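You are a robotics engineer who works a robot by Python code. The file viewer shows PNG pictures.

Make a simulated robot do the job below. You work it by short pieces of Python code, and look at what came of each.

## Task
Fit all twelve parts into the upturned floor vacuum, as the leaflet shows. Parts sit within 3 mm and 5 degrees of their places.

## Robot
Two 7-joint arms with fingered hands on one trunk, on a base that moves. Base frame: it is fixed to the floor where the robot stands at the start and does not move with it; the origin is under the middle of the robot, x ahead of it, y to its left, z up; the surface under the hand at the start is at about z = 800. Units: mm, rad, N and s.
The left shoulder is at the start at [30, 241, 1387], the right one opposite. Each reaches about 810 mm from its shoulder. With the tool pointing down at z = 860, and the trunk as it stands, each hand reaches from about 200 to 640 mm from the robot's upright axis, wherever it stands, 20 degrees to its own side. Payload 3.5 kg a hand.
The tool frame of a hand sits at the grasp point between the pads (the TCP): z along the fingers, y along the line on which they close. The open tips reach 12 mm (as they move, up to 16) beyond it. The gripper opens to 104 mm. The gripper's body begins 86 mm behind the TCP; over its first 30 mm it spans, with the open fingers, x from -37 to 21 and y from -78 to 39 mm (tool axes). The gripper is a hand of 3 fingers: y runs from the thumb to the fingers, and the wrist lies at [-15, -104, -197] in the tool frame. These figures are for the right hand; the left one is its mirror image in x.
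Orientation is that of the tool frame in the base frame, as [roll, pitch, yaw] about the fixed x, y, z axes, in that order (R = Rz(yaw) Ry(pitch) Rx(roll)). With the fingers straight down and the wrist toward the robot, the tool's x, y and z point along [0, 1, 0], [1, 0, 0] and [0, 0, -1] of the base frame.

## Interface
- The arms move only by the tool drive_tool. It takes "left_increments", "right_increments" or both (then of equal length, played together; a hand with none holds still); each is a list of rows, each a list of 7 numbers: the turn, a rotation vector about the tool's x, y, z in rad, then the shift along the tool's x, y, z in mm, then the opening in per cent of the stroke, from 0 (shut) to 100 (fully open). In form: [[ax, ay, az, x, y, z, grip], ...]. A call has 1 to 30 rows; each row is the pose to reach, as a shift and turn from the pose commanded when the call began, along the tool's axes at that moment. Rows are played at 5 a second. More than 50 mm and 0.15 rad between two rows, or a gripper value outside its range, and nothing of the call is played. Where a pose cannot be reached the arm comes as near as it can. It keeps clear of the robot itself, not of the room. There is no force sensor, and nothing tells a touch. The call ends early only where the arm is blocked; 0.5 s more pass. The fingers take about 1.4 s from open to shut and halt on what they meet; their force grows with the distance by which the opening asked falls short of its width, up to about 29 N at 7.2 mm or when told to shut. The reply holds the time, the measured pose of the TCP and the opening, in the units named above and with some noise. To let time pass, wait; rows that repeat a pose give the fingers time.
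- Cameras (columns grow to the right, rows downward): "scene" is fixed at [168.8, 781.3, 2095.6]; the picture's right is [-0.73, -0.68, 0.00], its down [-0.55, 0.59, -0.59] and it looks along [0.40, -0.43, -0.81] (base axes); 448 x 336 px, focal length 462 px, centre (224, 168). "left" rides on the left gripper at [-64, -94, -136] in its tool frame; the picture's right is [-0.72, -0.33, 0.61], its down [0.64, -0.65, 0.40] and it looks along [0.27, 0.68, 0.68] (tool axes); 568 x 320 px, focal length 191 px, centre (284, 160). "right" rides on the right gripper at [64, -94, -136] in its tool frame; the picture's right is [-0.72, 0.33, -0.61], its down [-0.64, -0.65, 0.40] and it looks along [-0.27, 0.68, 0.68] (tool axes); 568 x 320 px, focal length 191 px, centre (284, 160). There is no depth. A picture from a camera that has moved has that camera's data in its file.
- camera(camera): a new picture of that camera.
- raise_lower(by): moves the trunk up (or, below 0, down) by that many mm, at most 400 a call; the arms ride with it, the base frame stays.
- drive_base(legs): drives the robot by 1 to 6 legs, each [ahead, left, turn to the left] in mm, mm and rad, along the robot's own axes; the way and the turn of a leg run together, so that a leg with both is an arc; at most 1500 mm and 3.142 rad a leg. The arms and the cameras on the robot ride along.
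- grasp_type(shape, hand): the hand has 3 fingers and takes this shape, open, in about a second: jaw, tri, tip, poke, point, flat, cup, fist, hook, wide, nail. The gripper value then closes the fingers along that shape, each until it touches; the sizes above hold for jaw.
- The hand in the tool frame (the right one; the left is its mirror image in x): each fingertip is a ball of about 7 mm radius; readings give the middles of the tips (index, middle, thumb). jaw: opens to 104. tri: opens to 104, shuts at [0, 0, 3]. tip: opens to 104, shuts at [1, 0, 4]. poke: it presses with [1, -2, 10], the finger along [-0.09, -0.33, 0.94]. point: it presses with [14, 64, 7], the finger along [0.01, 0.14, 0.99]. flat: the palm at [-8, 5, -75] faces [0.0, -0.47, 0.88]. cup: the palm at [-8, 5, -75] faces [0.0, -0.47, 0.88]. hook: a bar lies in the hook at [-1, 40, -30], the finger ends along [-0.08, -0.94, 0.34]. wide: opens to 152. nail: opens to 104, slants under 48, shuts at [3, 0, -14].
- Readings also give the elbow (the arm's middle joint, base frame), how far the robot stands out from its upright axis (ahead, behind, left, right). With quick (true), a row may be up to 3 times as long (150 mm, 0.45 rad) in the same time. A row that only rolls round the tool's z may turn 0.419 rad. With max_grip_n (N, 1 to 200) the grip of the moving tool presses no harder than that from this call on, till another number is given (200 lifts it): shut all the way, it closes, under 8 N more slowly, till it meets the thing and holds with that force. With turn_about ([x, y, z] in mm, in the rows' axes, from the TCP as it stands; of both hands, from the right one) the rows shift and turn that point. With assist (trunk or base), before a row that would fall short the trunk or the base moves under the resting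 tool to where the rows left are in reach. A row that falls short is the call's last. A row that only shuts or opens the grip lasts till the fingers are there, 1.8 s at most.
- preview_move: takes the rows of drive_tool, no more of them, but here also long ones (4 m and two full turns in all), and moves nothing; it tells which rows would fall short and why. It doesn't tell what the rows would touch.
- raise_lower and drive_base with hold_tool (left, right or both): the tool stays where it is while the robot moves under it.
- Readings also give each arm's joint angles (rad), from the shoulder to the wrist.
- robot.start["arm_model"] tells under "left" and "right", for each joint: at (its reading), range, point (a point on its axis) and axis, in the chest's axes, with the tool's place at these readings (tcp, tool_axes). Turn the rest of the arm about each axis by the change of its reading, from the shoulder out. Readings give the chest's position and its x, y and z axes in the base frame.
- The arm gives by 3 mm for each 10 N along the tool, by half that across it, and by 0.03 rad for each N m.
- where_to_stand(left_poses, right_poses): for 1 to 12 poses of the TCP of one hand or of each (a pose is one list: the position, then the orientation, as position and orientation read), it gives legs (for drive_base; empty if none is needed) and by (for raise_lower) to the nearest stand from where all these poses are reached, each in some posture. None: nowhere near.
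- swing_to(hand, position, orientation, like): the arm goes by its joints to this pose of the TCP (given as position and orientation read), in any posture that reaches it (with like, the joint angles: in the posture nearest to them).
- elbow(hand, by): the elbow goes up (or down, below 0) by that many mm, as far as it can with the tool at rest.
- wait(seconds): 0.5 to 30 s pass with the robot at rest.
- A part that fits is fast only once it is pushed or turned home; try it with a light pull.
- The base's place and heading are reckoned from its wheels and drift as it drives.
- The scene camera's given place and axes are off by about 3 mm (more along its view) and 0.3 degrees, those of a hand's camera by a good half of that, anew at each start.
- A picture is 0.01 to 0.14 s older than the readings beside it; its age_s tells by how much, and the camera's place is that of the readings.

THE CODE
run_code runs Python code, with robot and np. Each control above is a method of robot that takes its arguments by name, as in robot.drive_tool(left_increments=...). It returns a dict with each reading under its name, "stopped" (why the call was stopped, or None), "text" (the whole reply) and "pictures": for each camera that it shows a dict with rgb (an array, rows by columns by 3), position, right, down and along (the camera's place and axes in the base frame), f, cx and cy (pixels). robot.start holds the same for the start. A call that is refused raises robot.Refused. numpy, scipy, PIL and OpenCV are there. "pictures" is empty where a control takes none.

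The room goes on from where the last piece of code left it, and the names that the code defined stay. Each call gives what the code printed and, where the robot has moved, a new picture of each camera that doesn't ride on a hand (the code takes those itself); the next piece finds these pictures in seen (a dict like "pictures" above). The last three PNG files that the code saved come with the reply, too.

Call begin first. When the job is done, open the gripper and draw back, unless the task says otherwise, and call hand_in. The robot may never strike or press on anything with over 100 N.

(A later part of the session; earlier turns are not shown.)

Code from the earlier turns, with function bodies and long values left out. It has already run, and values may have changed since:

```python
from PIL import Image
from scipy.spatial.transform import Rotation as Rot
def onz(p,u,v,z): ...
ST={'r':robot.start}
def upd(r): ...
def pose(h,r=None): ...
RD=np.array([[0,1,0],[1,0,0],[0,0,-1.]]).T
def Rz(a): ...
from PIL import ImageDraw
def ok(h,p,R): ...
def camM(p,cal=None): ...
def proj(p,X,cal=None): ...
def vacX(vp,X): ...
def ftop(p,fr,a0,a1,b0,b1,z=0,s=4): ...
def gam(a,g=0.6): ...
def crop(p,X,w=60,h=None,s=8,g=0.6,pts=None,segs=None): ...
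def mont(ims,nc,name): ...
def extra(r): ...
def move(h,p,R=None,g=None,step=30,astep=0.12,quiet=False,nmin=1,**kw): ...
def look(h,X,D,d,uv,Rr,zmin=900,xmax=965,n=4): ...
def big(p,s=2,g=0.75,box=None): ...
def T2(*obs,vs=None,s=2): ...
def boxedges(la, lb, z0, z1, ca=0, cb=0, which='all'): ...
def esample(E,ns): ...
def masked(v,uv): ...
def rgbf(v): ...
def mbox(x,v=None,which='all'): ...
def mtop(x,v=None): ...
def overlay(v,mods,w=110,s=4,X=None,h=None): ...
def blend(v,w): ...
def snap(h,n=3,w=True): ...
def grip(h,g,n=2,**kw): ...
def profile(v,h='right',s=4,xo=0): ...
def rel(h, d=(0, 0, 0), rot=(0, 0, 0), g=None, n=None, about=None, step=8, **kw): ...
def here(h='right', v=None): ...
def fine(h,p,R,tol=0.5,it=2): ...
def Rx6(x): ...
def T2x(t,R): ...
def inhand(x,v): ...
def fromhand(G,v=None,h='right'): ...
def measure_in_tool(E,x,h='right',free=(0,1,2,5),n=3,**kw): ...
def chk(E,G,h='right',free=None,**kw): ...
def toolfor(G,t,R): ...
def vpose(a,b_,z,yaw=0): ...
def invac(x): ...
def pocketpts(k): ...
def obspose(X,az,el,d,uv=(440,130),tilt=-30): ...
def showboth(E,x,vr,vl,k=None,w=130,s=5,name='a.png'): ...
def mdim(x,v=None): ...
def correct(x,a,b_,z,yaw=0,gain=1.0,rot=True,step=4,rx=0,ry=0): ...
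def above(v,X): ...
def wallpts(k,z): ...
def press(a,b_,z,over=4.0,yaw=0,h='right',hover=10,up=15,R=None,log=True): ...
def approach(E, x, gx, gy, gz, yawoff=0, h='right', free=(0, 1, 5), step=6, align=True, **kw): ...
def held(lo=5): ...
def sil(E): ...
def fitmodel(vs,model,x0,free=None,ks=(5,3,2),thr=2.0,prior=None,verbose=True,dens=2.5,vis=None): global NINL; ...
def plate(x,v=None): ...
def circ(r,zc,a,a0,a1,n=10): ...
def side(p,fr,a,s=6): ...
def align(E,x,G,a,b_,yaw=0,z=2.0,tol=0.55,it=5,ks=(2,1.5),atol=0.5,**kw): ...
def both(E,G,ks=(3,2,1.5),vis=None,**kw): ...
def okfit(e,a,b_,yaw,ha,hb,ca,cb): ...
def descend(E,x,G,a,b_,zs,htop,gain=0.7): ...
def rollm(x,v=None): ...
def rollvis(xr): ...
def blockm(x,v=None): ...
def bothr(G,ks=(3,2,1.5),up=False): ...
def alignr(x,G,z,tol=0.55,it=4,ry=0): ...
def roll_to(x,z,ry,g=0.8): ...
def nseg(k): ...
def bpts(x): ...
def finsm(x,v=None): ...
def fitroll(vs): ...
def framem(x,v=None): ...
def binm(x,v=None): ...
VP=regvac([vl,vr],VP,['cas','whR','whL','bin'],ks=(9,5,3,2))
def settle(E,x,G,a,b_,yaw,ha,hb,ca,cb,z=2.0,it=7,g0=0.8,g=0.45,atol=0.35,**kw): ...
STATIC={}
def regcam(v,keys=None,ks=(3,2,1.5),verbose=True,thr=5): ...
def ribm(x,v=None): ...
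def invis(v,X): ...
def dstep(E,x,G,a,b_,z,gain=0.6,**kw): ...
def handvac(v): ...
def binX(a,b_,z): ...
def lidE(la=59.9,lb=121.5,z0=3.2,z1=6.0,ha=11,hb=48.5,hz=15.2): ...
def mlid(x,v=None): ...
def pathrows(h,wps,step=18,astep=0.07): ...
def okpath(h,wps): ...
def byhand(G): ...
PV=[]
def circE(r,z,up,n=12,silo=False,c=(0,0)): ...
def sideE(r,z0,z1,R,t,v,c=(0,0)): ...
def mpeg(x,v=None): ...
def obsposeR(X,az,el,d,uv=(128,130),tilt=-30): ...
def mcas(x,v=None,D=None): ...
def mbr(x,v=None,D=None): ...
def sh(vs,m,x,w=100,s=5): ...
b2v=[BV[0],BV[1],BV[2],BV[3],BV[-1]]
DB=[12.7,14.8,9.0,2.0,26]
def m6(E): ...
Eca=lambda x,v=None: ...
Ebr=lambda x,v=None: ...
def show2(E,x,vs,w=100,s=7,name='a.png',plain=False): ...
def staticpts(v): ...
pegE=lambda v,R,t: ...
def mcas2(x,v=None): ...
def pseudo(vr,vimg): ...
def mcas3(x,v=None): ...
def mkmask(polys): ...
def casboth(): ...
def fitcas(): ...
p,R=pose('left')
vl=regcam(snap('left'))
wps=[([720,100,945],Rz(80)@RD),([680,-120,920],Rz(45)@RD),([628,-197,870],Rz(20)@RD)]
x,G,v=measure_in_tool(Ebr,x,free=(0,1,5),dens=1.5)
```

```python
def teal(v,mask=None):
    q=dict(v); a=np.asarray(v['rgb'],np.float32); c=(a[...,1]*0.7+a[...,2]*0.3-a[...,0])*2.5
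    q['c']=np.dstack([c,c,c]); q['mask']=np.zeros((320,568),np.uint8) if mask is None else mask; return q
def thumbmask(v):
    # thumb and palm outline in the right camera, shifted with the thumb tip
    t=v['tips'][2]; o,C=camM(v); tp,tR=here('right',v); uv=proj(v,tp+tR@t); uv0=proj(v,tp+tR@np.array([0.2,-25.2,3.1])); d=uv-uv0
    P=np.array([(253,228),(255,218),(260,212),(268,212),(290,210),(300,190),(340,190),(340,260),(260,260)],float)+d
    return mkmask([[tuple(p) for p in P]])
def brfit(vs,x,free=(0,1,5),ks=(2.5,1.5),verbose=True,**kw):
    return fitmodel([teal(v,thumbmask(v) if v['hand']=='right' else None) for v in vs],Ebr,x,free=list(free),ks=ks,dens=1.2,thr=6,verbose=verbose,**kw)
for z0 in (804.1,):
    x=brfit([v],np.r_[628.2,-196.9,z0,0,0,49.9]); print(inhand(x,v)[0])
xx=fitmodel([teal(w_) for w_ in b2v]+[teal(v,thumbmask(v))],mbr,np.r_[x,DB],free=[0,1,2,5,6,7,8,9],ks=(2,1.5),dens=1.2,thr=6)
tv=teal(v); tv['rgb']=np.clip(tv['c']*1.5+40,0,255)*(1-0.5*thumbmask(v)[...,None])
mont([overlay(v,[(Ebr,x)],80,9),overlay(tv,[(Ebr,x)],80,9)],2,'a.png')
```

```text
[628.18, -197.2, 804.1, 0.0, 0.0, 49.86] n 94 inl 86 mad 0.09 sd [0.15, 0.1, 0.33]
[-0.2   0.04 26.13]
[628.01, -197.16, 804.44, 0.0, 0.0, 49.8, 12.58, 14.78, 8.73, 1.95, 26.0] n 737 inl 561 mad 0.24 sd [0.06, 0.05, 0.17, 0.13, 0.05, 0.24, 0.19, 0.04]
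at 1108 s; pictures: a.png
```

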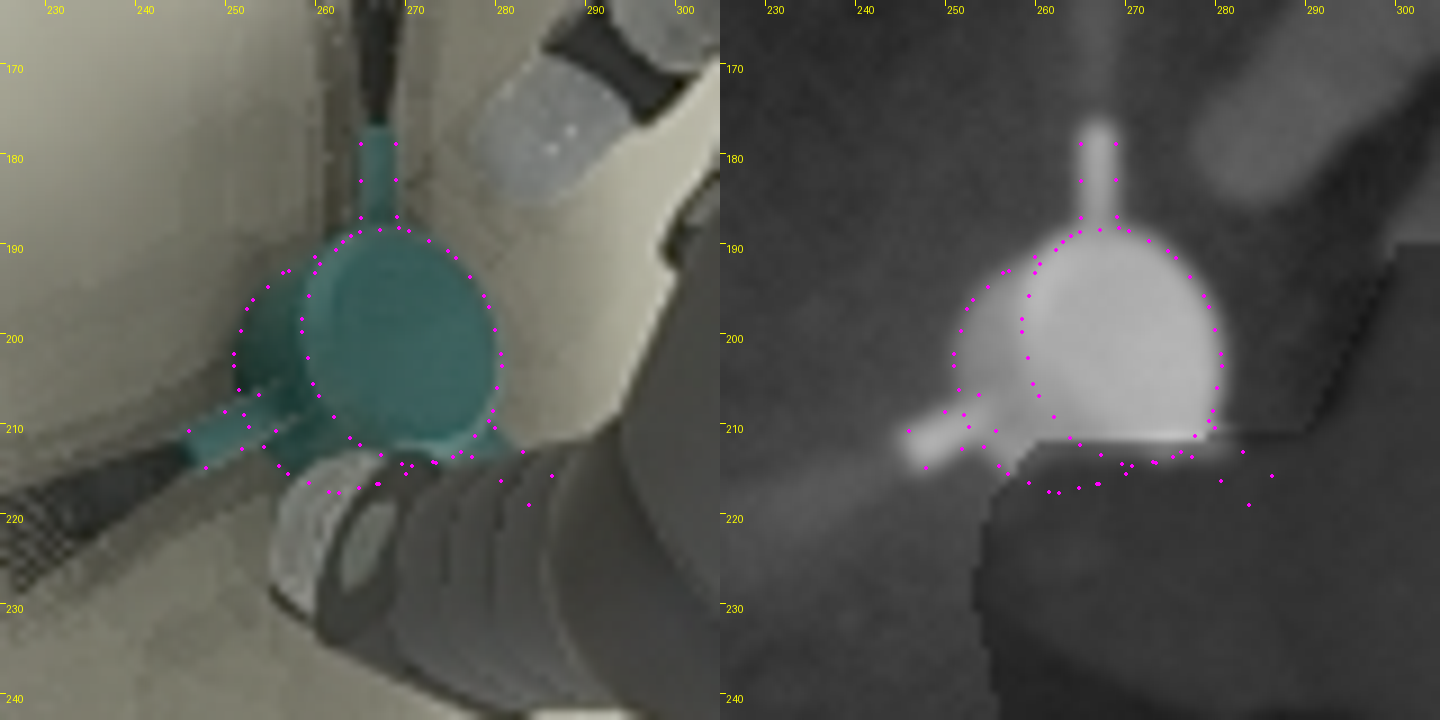

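```python
DB=[12.6,14.8,8.8,1.95,26]
def brapp(x,gx,gy,gz,yawoff,align=True,step=4):
    v=snap('right'); x=brfit([v],x,verbose=False); G=inhand(x,v)
    tp,tR=here('right',v); R=Rz(x[5]+yawoff)@RD
    rv=np.degrees(Rot.from_matrix(R@tR.T).as_rotvec()); rv=np.where(np.abs(rv)<0.3,0,rv)*align
    print(' was',G[0],'x',x,NINL,'rot',rv)
    rel('right',x[:3]-R@[gx,gy,gz]-tp,rv,step=step); return x
x[2]=804.3
x=brapp(x,0.2,0,17,-30)
x=brapp(x,0.2,0,12.2,-30,step=3)
v=snap('right'); x=brfit([v],x); G=inhand(x,v); print(G[0]); ims=[overlay(v,[(Ebr,x)],90,6)]
mont(ims,1,'a.png')
```

```text
was [-0.06 -0.   25.93] x [ 628.09 -197.2   804.3     0.      0.     49.78] 88 rot [ 0.    0.   -2.13]
 was [-0.36  0.72 18.23] x [ 629.02 -197.21  804.3     0.      0.     49.57] 85 rot [0. 0. 0.]
[628.01, -197.4, 804.3, 0.0, 0.0, 49.21] n 97 inl 89 mad 0.11 sd [0.15, 0.09, 0.32]
[ 0.43 -1.05 11.6 ]
at 1111 s; pictures: scene, a.png
```

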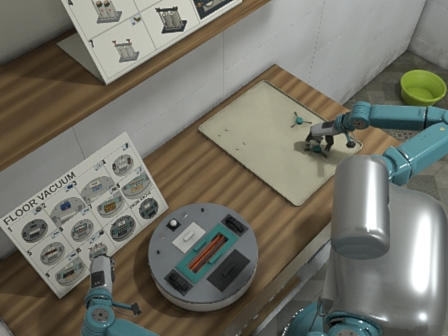

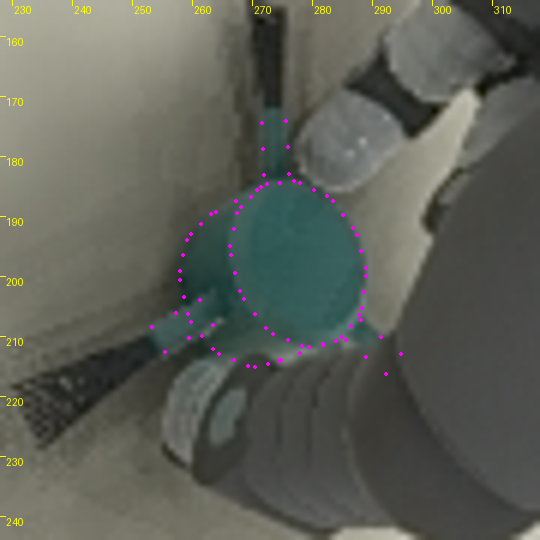

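```python
grip('right',15,n=5,max_grip_n=6); held(18)
v=snap('right'); x=brfit([v],x); G=inhand(x,v); print(G[0]); ims=[overlay(v,[(Ebr,x)],90,6)]
rel('right',(0,0,9),step=3); held(17)
for i in range(3):
    upd(robot.wait(seconds=1.5)); v=snap('right',w=False); x=brfit([v],fromhand(G,v),free=(0,1,3,4,5)); G2=inhand(x,v); print(G2[0],ST['r']['right_opening'],ST['r']['right_fingertips']); ims+=[overlay(v,[(Ebr,x)],90,6)]
mont(ims,2,'a.png')
```

```text
opening 25.7 [0.7, 18.0, 4.4] [0.3, -18.8, 2.0]
[629.4, -196.67, 804.3, 0.0, 0.0, 49.07] n 84 inl 78 mad 0.1 sd [0.16, 0.09, 0.35]
[ 0.58  0.49 11.66]
opening 23.0 [0.1, 19.2, 3.9] [-0.7, -17.2, 3.5]
[628.46, -196.51, 812.28, -2.29, 0.02, 48.95] n 86 inl 80 mad 0.08 sd [0.34, 0.18, 3.35, 1.59, 0.51]
[ 0.71  0.25 11.66] 23.0 [[0.0, 18.5, 4.9], [-9.0, -2.4, -59.0], [-0.7, -17.2, 3.5]]
[628.37, -196.47, 812.28, -1.47, 0.42, 48.88] n 87 inl 80 mad 0.1 sd [0.31, 0.18, 3.26, 1.52, 0.47]
[ 0.77  0.18 11.66] 23.0 [[0.0, 18.5, 4.9], [-9.0, -2.4, -59.0], [-0.7, -17.2, 3.5]]
[628.47, -196.43, 812.28, -1.91, -0.02, 49.07] n 87 inl 81 mad 0.08 sd [0.32, 0.18, 3.16, 1.49, 0.51]
[ 0.78  0.28 11.66] 23.0 [[0.0, 18.5, 4.9], [-9.0, -2.4, -59.0], [-0.7, -17.2, 3.5]]
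at 1119 s; pictures: scene, a.png
```

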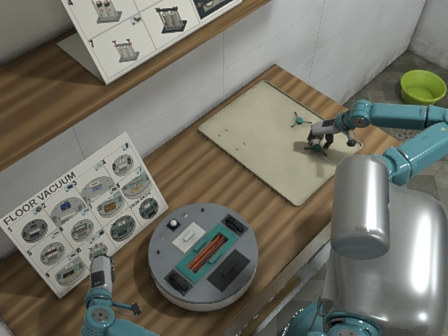

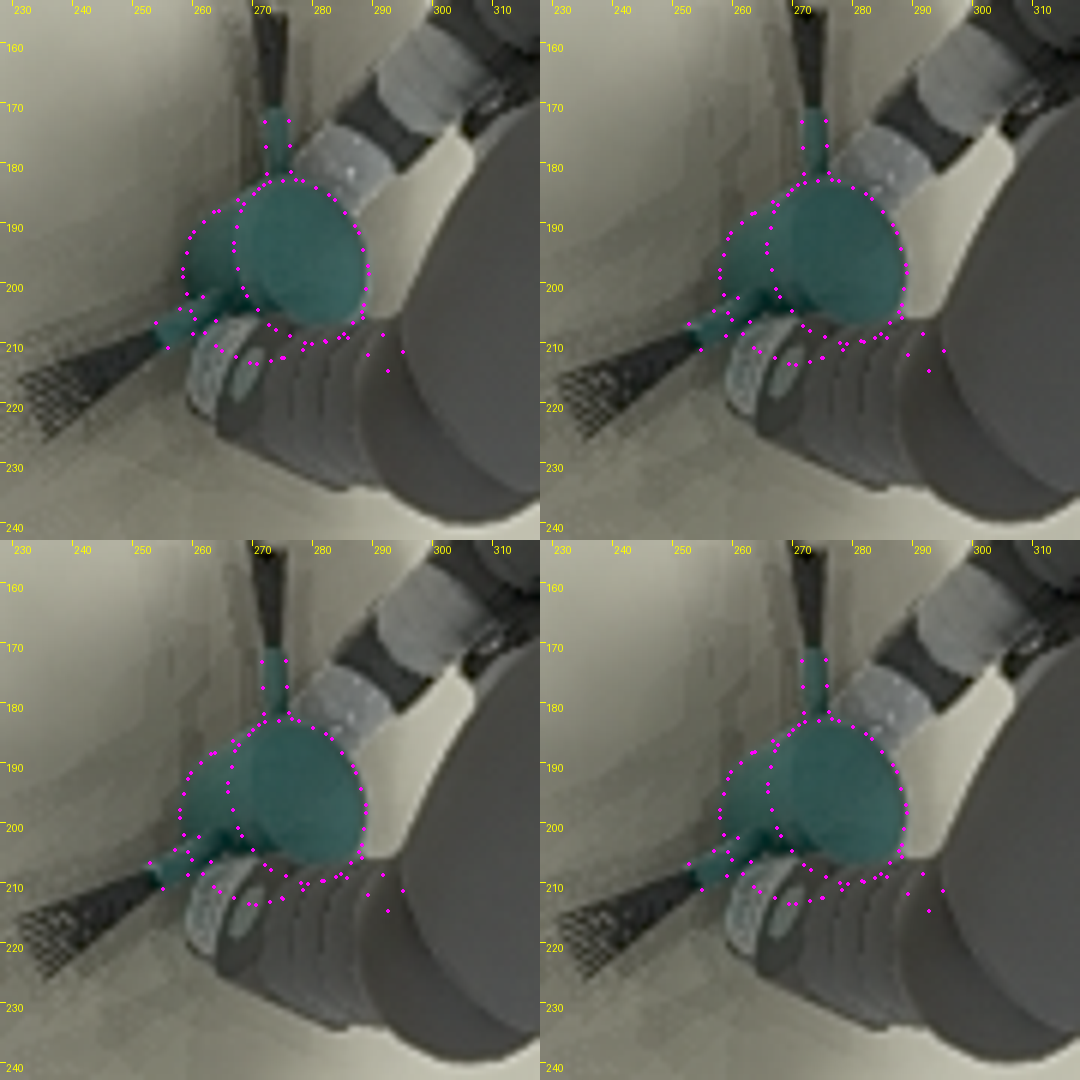

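```python
Gb=G
p,R=pose('right')
wps=[([p[0]+10,p[1],860],R),([700,-120,900],Rz(40)@RD),([740,150,935],Rz(45)@RD),(vacX(VP,[88,60,60]),Rz(33)@RD),(vacX(VP,[88,93.9,45]),Rz(32.1)@RD)]
assert okpath('right',wps)
for q,Q in wps:
    r=move('right',q,Q,step=22,astep=0.08,quiet=True); held(18); assert not r['ex']
vr=regcam(snap('right')); vl=regcam(snap('left',w=False))
x=fromhand(Gb,vr); print(invac(x),ST['r']['right_joint angles'])
x=brfit([vr,vl],x,free=range(6),ks=(3,2,1.5)); print(invac(x),inhand(x,vr)[0])
show2(Ebr,x,[vr,vl],110,6,plain=True)
```

```text
opening 23.0 [0.0, 18.5, 4.9] [-0.7, -17.2, 3.5]
opening 22.3 [0.0, 18.5, 4.9] [0.3, -19.3, 3.0]
opening 23.9 [0.0, 18.5, 4.9] [0.3, -19.3, 3.0]
opening 24.2 [-0.2, 18.2, 4.2] [0.3, -19.3, 3.0]
opening 24.2 [-0.2, 18.2, 4.2] [0.3, -19.3, 3.0]
 reg right [-0.76  0.64 -0.51  0.56 -1.63 -3.02] n 149 inl 131 mad 0.15
 reg left [ 0.69 -0.02 -1.32 -1.07 -0.03 -2.93] n 119 inl 108 mad 0.11
[85.5  94.88 31.46  0.36 -0.1  59.16] [1.861, -0.047, -1.391, 1.145, 0.942, -1.428, 1.077]
[706.0, 474.99, 905.19, -1.01, 0.72, 61.31] n 196 inl 155 mad 0.18 sd [0.12, 0.13, 0.15, 0.65, 0.46, 0.36]
[84.92 95.1  32.44 -1.01  0.72 59.2 ] [ 1.06  0.1  10.69]
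at 1129 s; pictures: scene, a.png
```

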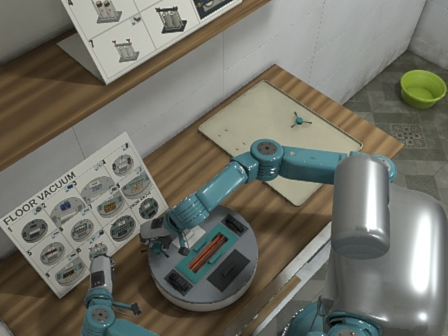

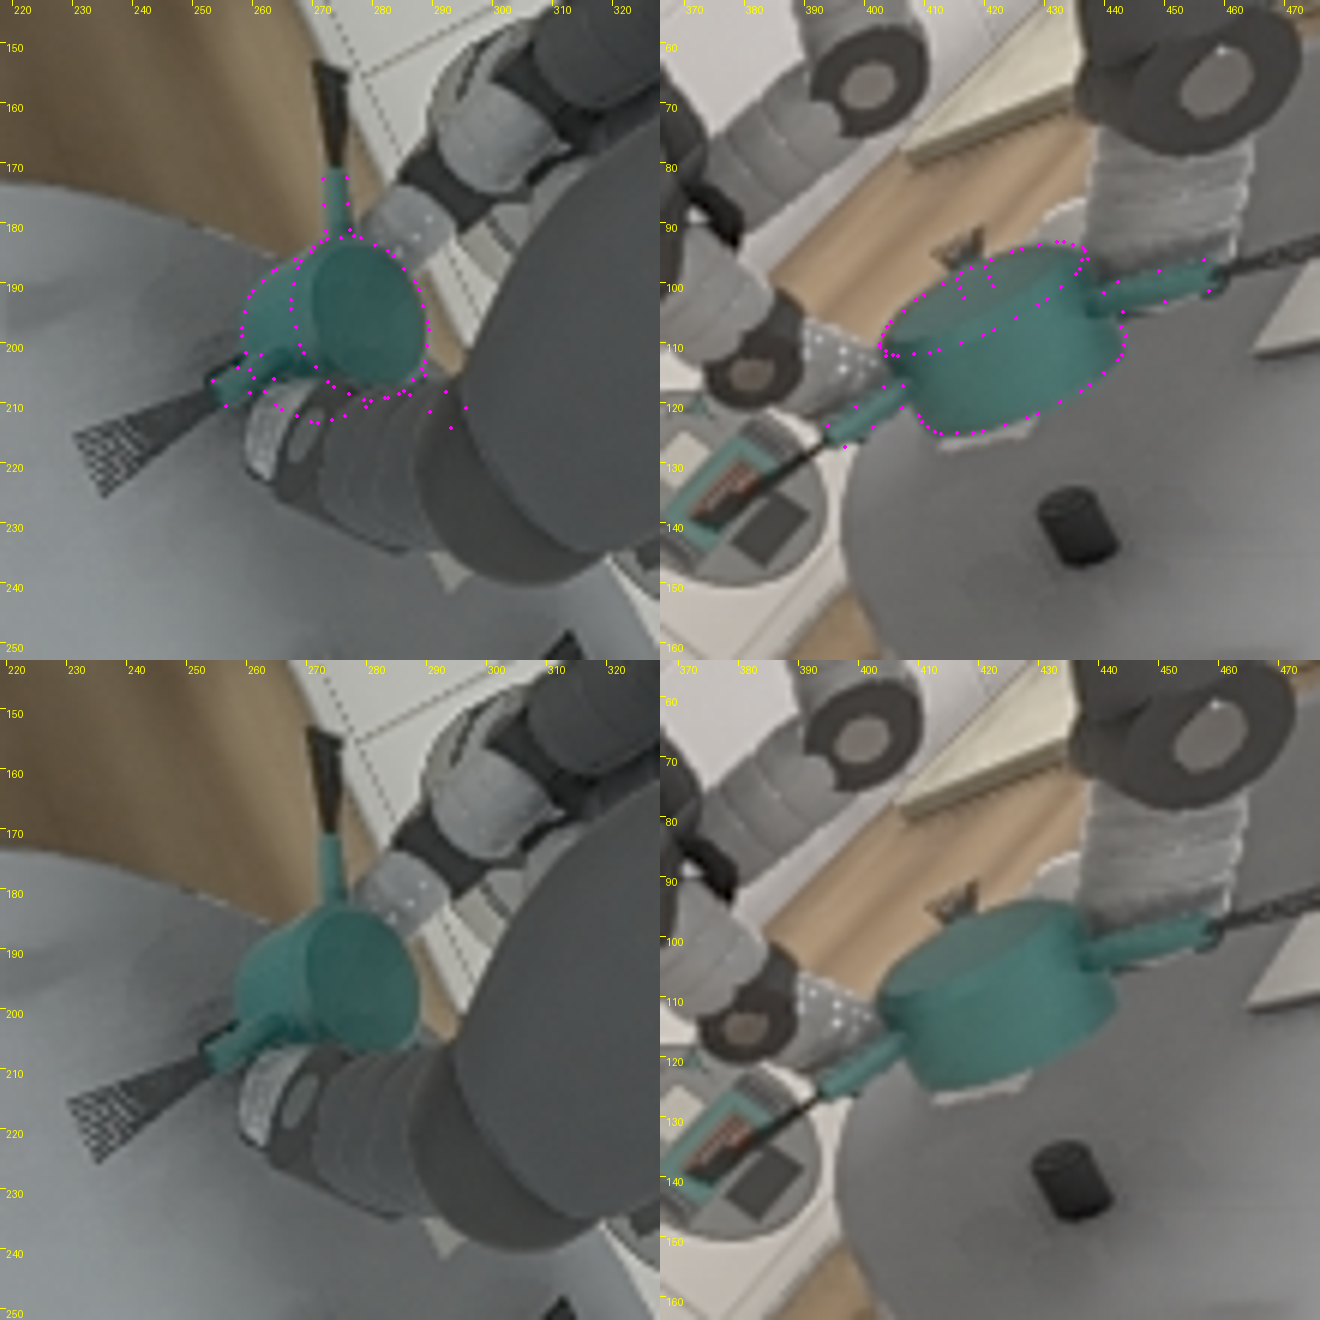

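```python
def mrim(x,v=None):
    return circE(x[2],x[3],True,90,False),Rz(VP[3]),vacX(VP,[x[0],x[1],0])
mont([gam(ftop(v,VP,20,180,20,180,0,4).clip(0,255),0.7) for v in (vr,vl,PV[1])],3,'a.png')
im=Image.fromarray(big(vr)); d=ImageDraw.Draw(im)
for q in proj(vr,vr['regpts'])*2: d.ellipse([q[0]-1.5,q[1]-1.5,q[0]+1.5,q[1]+1.5],fill=(255,0,255))
im.save('b.png')
```

```text
at 1129 s; pictures: a.png, b.png
```

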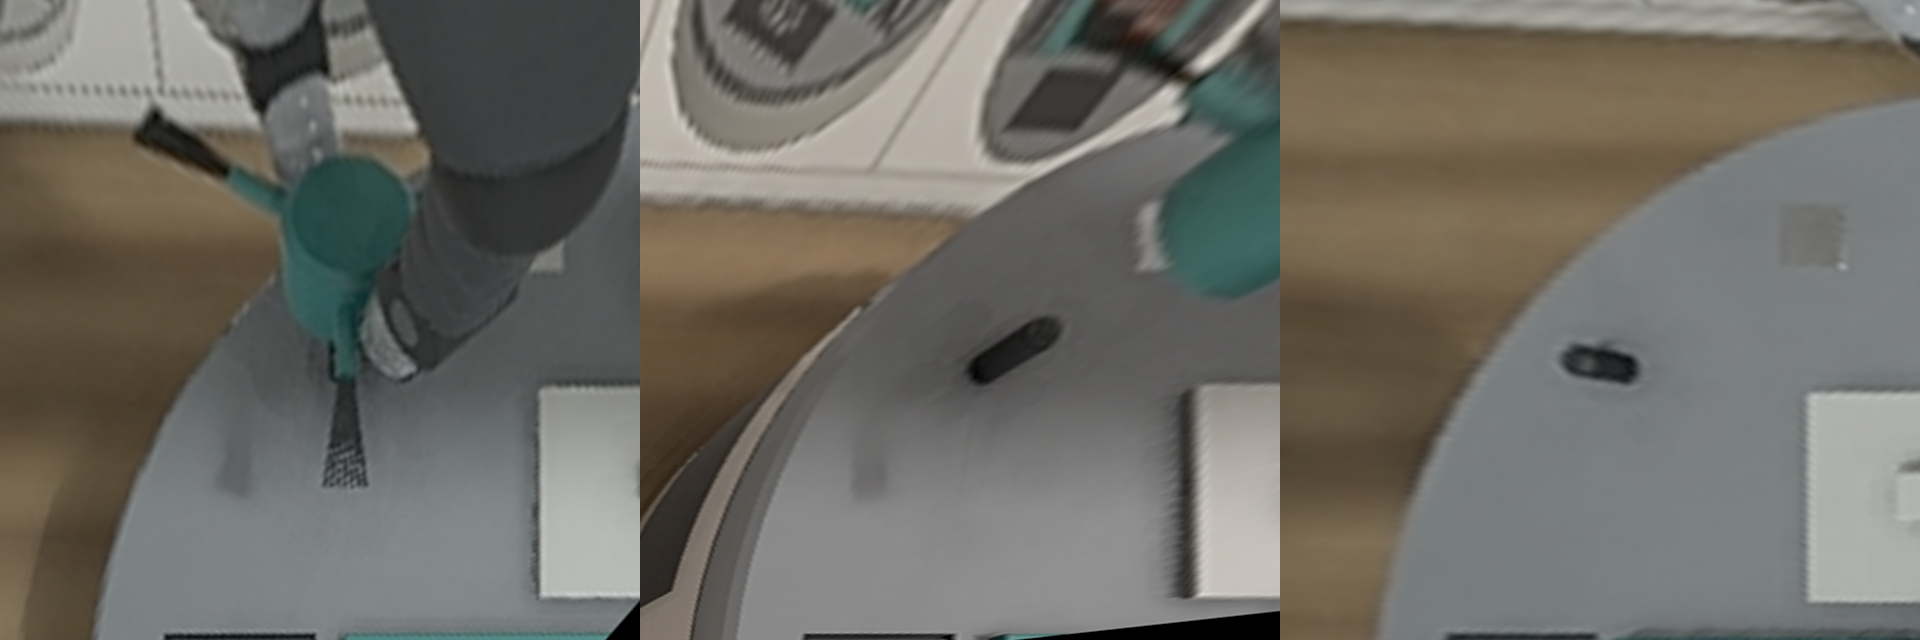

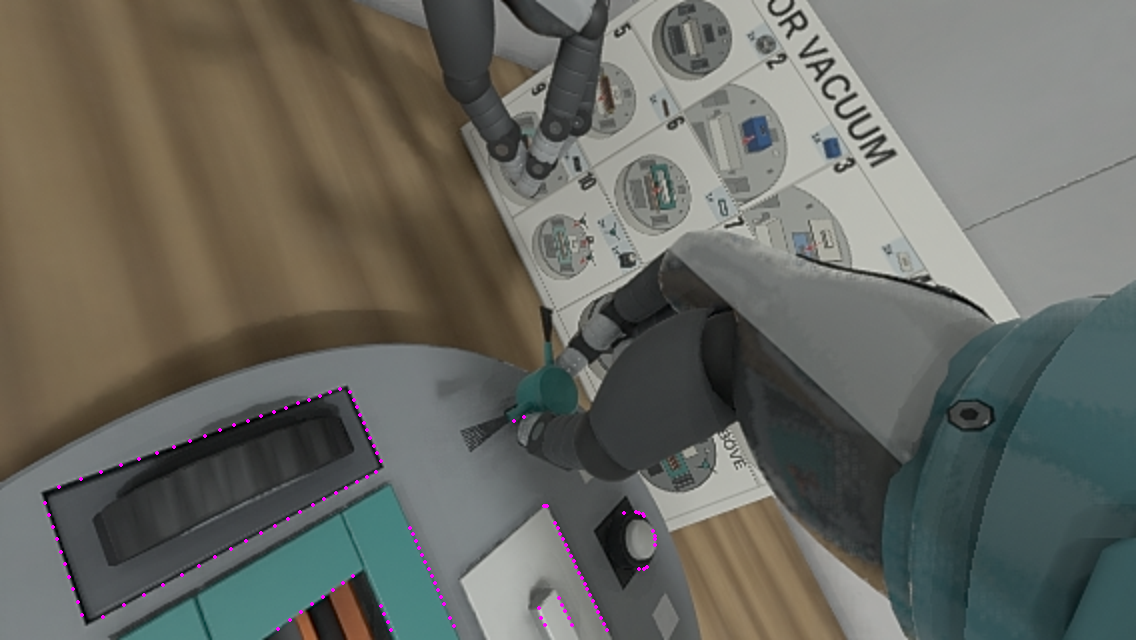

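```python
pegL=STATIC.pop('pegL')
rel('right',Rz(VP[3])@[3,-16,0],step=6)
vr=regcam(snap('right',4)); vl=regcam(snap('left',4,w=False)); vr['mask']=thumbmask(vr)
pg=fitmodel([vr,vl],mpeg,[87.9,93.9,3.62,9.6],free=[0,1,3],ks=(2,1.5),dens=1)
x=brfit([vr,vl],fromhand(inhand(x,vr),vr) if False else fromhand(Gb,vr),free=range(6),ks=(3,2,1.5)); Gb=inhand(x,vr); print(invac(x),Gb[0])
mont([overlay(v_,[(mpeg,pg)],50,10) for v_ in (vr,vl)],2,'a.png')
```

```text
reg right [-1.03  0.15 -0.5  -0.03 -1.33 -2.72] n 188 inl 170 mad 0.12
 reg left [ 0.57 -0.27 -1.61 -1.19 -0.27 -2.52] n 98 inl 86 mad 0.09
[87.73, 94.29, 3.62, 9.85] n 87 inl 84 mad 0.09 sd [0.1, 0.1, 0.23]
[709.61, 458.7, 904.97, -1.4, -0.48, 64.6] n 190 inl 169 mad 0.18 sd [0.11, 0.12, 0.14, 0.61, 0.45, 0.38]
[87.93 78.68 32.22 -1.4  -0.48 62.49] [ 0.95 -0.28 10.78]
at 1130 s; pictures: scene, a.png
```

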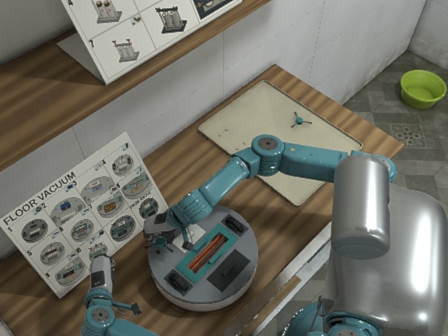

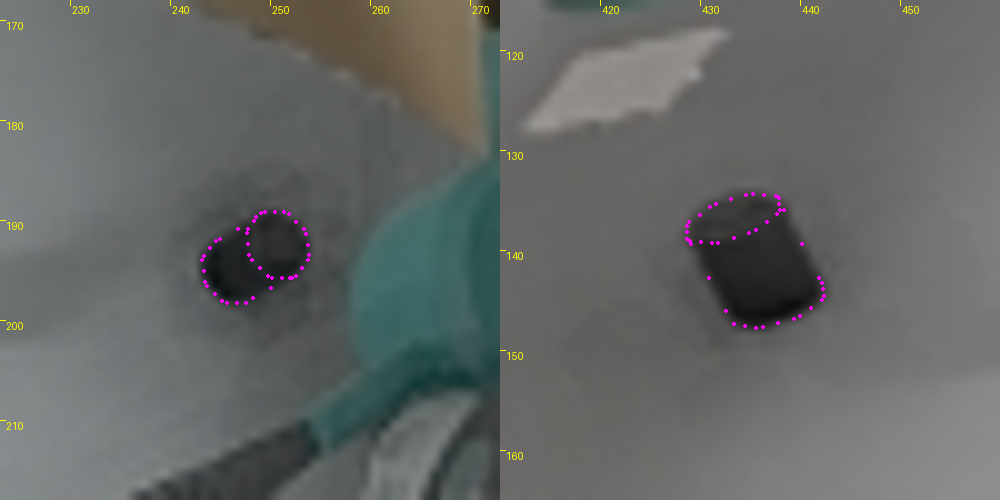

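```python
def brboth(G,show=False):
    vr=regcam(snap('right'),verbose=False); vl=regcam(snap('left',w=False),verbose=False)
    x=brfit([vr,vl],fromhand(G,vr),free=range(6),ks=(2.5,1.5),verbose=False); G2=inhand(x,vr)
    print('in vac',invac(x),'inl',NINL,'reg',len(vr['regpts']),len(vl['regpts']),'in hand',G2[0],'open',ST['r']['right_opening']); return x,G2,vr,vl
def brcorr(x,a,b_,z,yaw,gain,rg=0.7):
    t,R=vpose(a,b_,z,yaw); rv=np.degrees(Rot.from_matrix(R@Rx6(x).T).as_rotvec()); rv=np.where(np.abs(rv)<[1.0,1.0,0.8],0,rv)*rg
    d=t-x[:3]; d[:2]*=gain
    if abs(d[2])<1: d[2]=0
    rel('right',d,rv,about=x[:3],step=4)
tg=(87.8,94.15)
brcorr(x,*tg,20,60,1.0); x,Gb,vr,vl=brboth(Gb)
brcorr(x,*tg,12.3,60,0.8)
for i in range(7):
    x,Gb,vr,vl=brboth(Gb); e=invac(x)
    if np.hypot(e[0]-tg[0],e[1]-tg[1])<0.35 and abs(e[5]-60)<1.8: break
    brcorr(x,*tg,12.3,60,0.5)
show2(Ebr,x,[vr,vl],90,7,plain=True)
```

```text
in vac [88.28 94.83 19.2   0.61  2.69 58.2 ] inl 149 reg 113 98 in hand [ 1.25  0.21 11.04] open 22.7
in vac [88.06 95.03 12.31  0.7   0.47 59.8 ] inl 155 reg 105 97 in hand [ 1.29  0.16 10.91] open 22.7
in vac [87.58 94.29 12.24  0.82  0.61 59.66] inl 138 reg 116 102 in hand [ 1.18  0.25 11.16] open 22.7
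at 1134 s; pictures: scene, a.png
```

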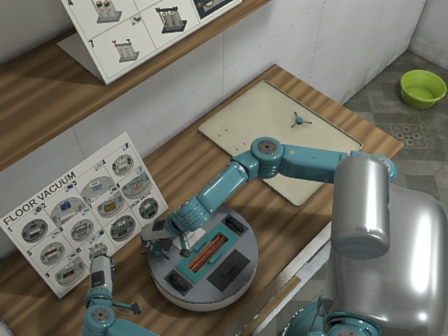

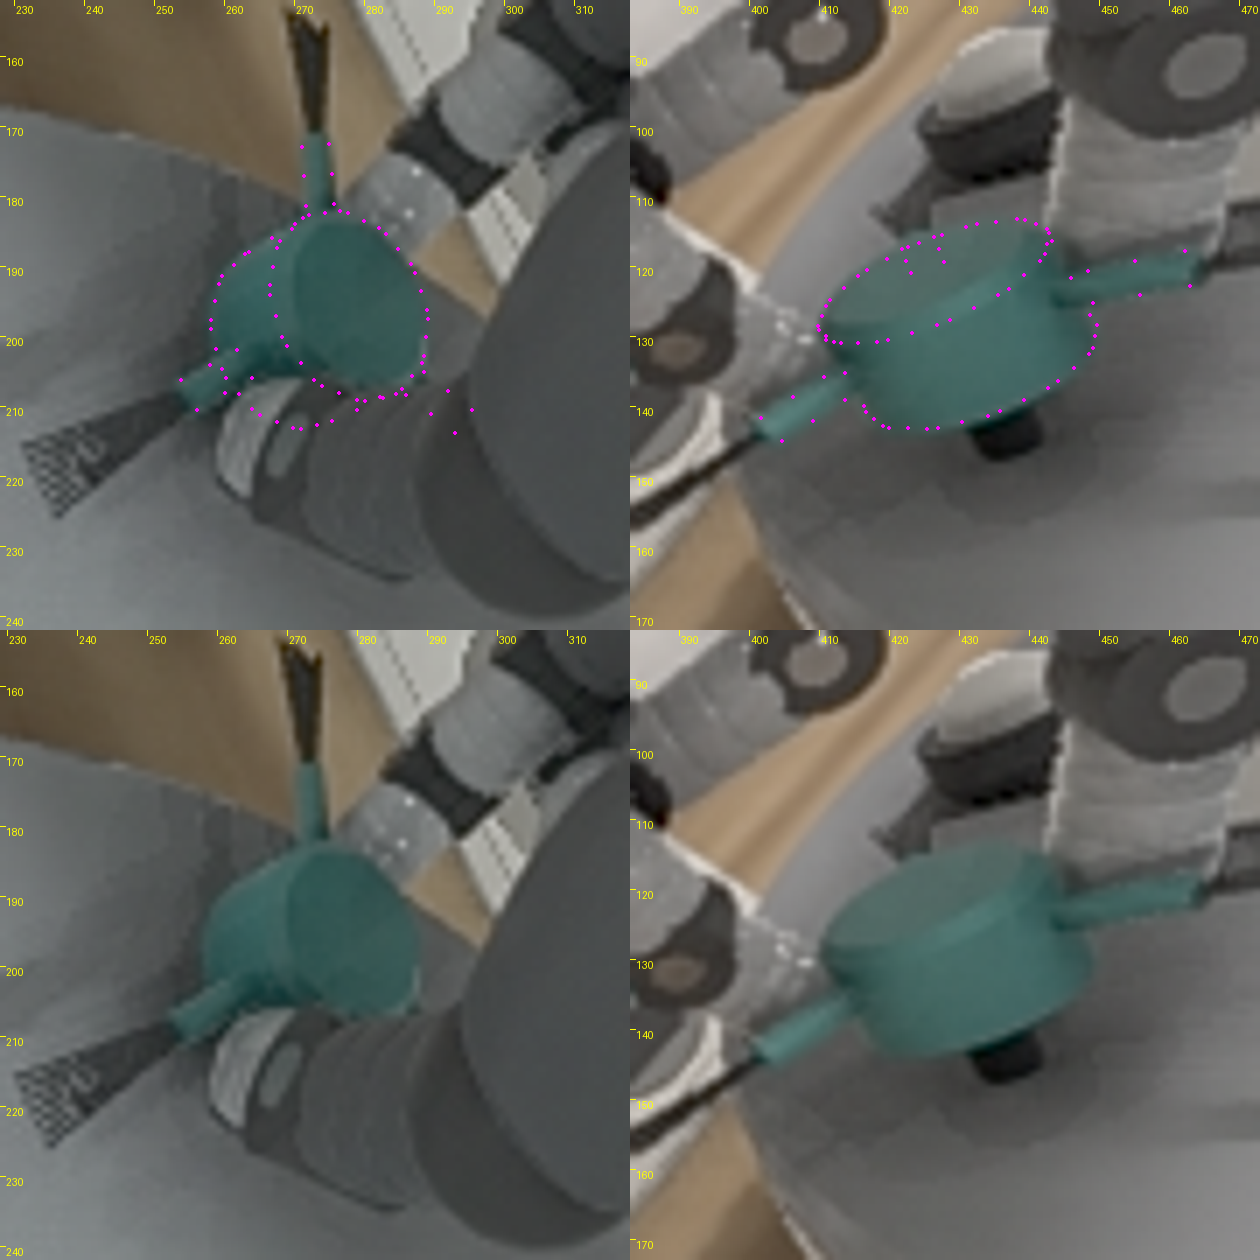

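```python
rel('right',Rz(VP[3])@[0.15,-0.1,-5.2],step=2)
x,Gb,vr,vl=brboth(Gb); e=invac(x); ims=[overlay(vr,[(Ebr,x)],90,6),overlay(vl,[(Ebr,x)],90,6)]
if e[2]<8.3 and abs(e[3])<4 and abs(e[4])<4:
    rel('right',Rz(VP[3])@[(tg[0]-e[0])*0.4,(tg[1]-e[1])*0.4,0.4-e[2]],step=2.5)
    x,Gb,vr,vl=brboth(Gb); ims+=[overlay(vr,[(Ebr,x)],90,6),overlay(vl,[(Ebr,x)],90,6)]
mont(ims,2,'a.png')
```

```text
in vac [87.58 93.87  7.79  3.42 -1.01 59.65] inl 144 reg 113 85 in hand [ 1.87  0.27 10.87] open 23.1
in vac [87.57 93.84  0.89  2.11  0.25 59.23] inl 153 reg 105 83 in hand [ 1.61  0.03 10.88] open 23.1
at 1137 s; pictures: scene, a.png
```

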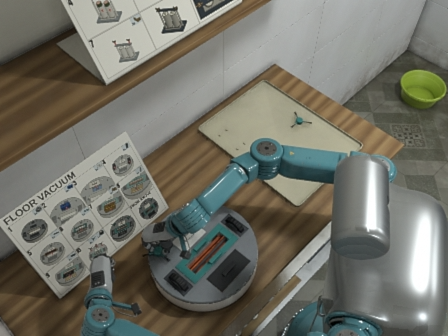

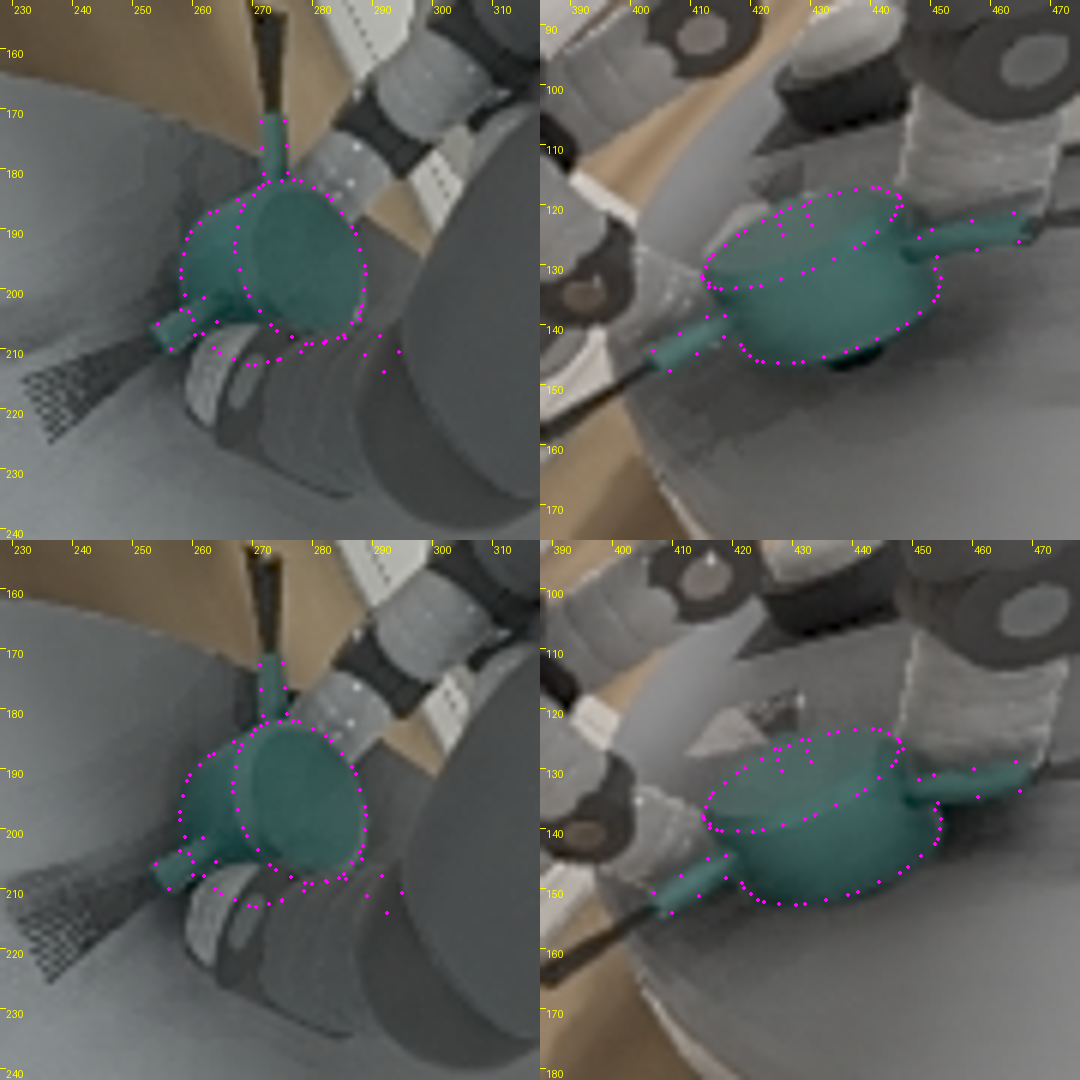

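```python
rel('right',(0,0,-0.8),step=2)
grip('right',33,n=4,max_grip_n=200)
rel('right',(0,0,50),step=7)
def fitbr(a,b_):
    vr=regcam(snap('right'),verbose=False); vl=regcam(snap('left',w=False),verbose=False)
    t,R=vpose(a,b_,0,60); x=brfit([vr,vl],T2x(t,R),free=range(6),ks=(3,2,1.5)); print(invac(x)); return x,vr,vl
x,vr,vl=fitbr(*tg); show2(Ebr,x,[vr,vl],110,6,plain=True)
```

```text
[709.3, 473.71, 873.2, -0.27, 0.08, 62.24] n 223 inl 187 mad 0.18 sd [0.12, 0.15, 0.14, 0.7, 0.51, 0.35]
[88.17 93.69  0.45 -0.27  0.08 60.13]
at 1142 s; pictures: scene, a.png
```

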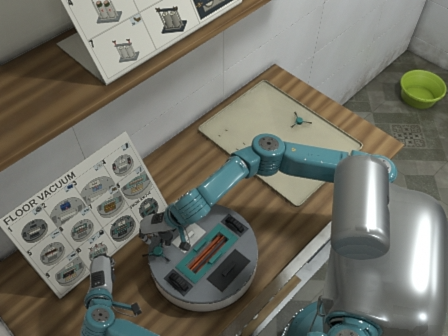

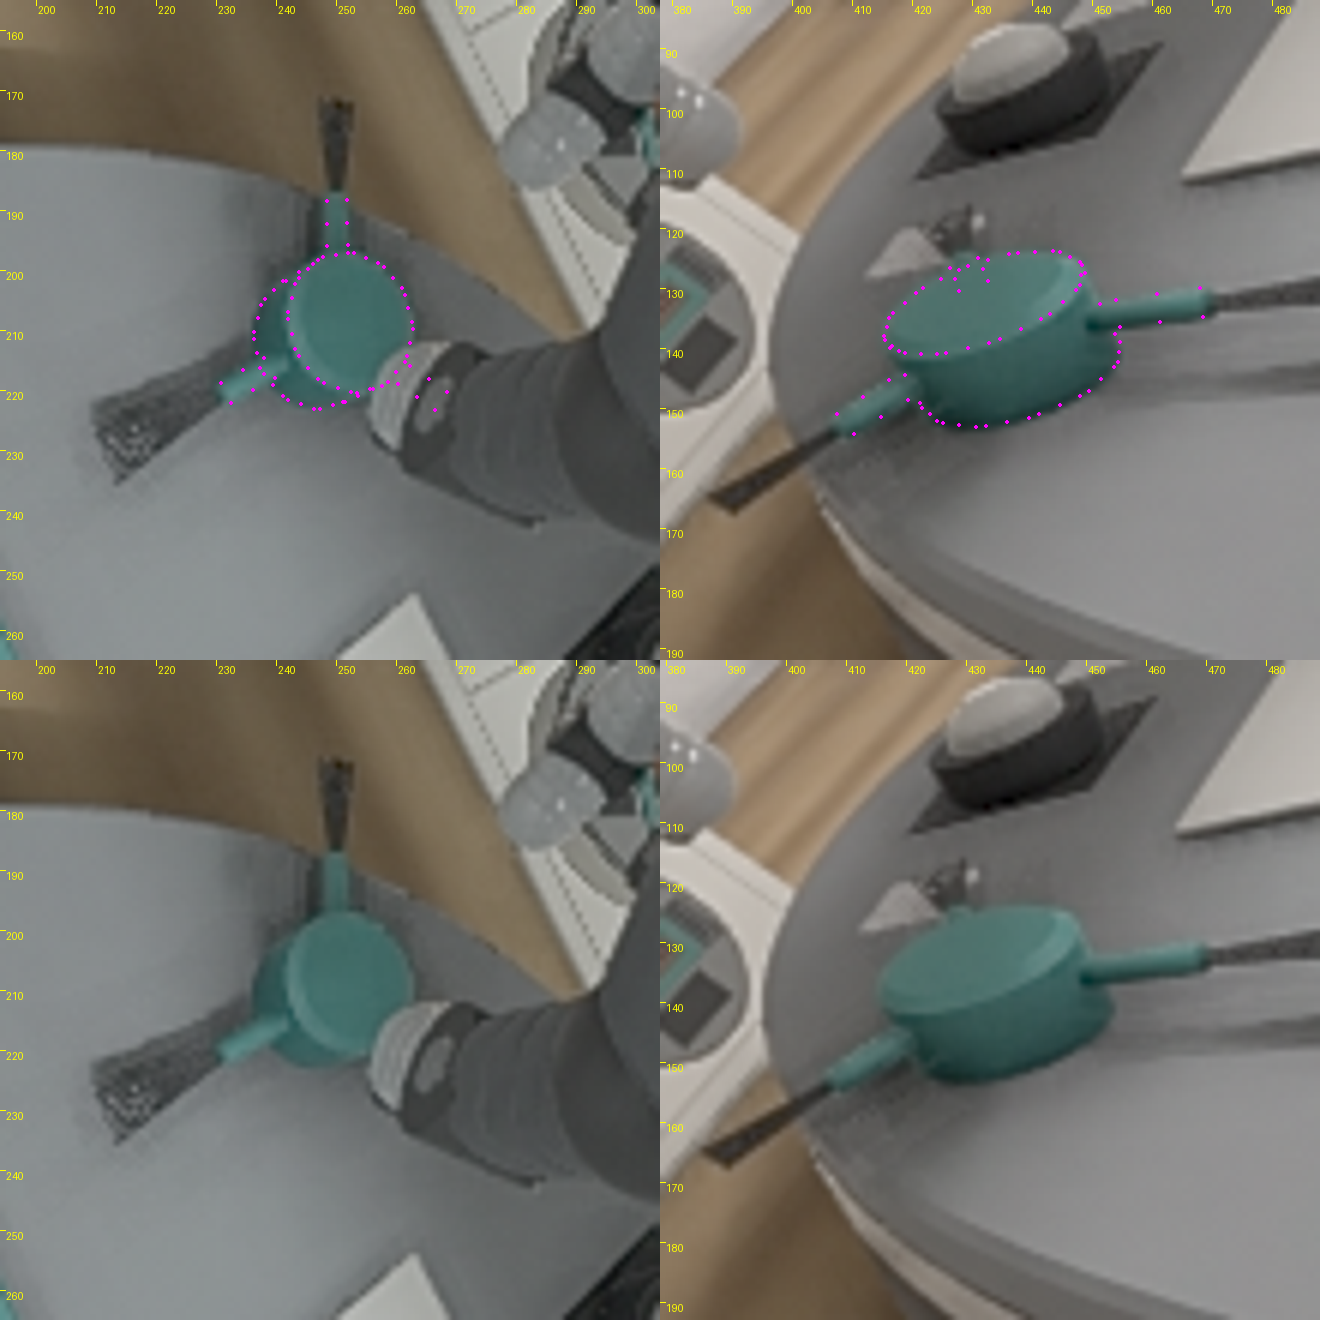

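```python
r=upd(robot.grasp_type(shape='poke',hand='right')); upd(robot.wait(seconds=1))
v1,vl1=press(88.1,93.8,15.0,over=6,yaw=32,hover=12,up=45)
x,vr,vl=fitbr(*tg); xbrL=x.copy()
mont([crop(v1,x[:3]+[0,0,12],100,s=6),crop(vl1,x[:3]+[0,0,12],100,s=6),overlay(vr,[(Ebr,x)],100,6),overlay(vl,[(Ebr,x)],100,6)],2,'a.png')
wps=[(vacX(VP,[88,40,75]),Rz(35)@RD),([740,150,945],Rz(50)@RD),([750,-150,920],Rz(58)@RD),([758,-259,870],Rz(58.4)@RD)]
assert okpath('right',wps)
for q,Q in wps:
    r=move('right',q,Q,quiet=True); assert not r['ex']
for az,el,d in ((122,32,250),(128,32,250),(135,32,250)):
    q,Q=obspose(vacX(VP,[80,-90,8]),az,el,d); print(q,invac(T2x(q,Q))[:3])
    if q[2]>915 and ok('left',q,Q):
        p,R=pose('left'); move('left',[p[0],p[1],950],R,quiet=True); move('left',[q[0],q[1],950],Q,quiet=True); move('left',q,Q); break
vl=regcam(snap('left')); Image.fromarray(big(vl)).save('b.png')
```

```text
tip bottom at [87.47 93.71 14.76] asked 9.0 tip [2.2, -1.8, 2.5]
[708.89, 474.11, 873.49, 0.0, -0.12, 62.17] n 247 inl 207 mad 0.15 sd [0.11, 0.14, 0.13, 0.59, 0.49, 0.28]
[87.78 94.11  0.74  0.   -0.12 60.06]
[751.04 440.17 933.34] [128.65  58.64  60.6 ]
left at [749.2 441.3 932.9] err [-1.84  1.13 -0.44] ang [ 0.  -0.1 -0.1] open 0.1 elb [342.1, 623.5, 981.7] q [1.51, 0.5, -1.04, 1.4, 1.58, -0.77, -0.29]
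 reg left [ 0.21 -0.44 -0.9  -2.41 -0.13  0.  ] n 214 inl 170 mad 0.2
at 1162 s; pictures: scene, a.png, b.png
```

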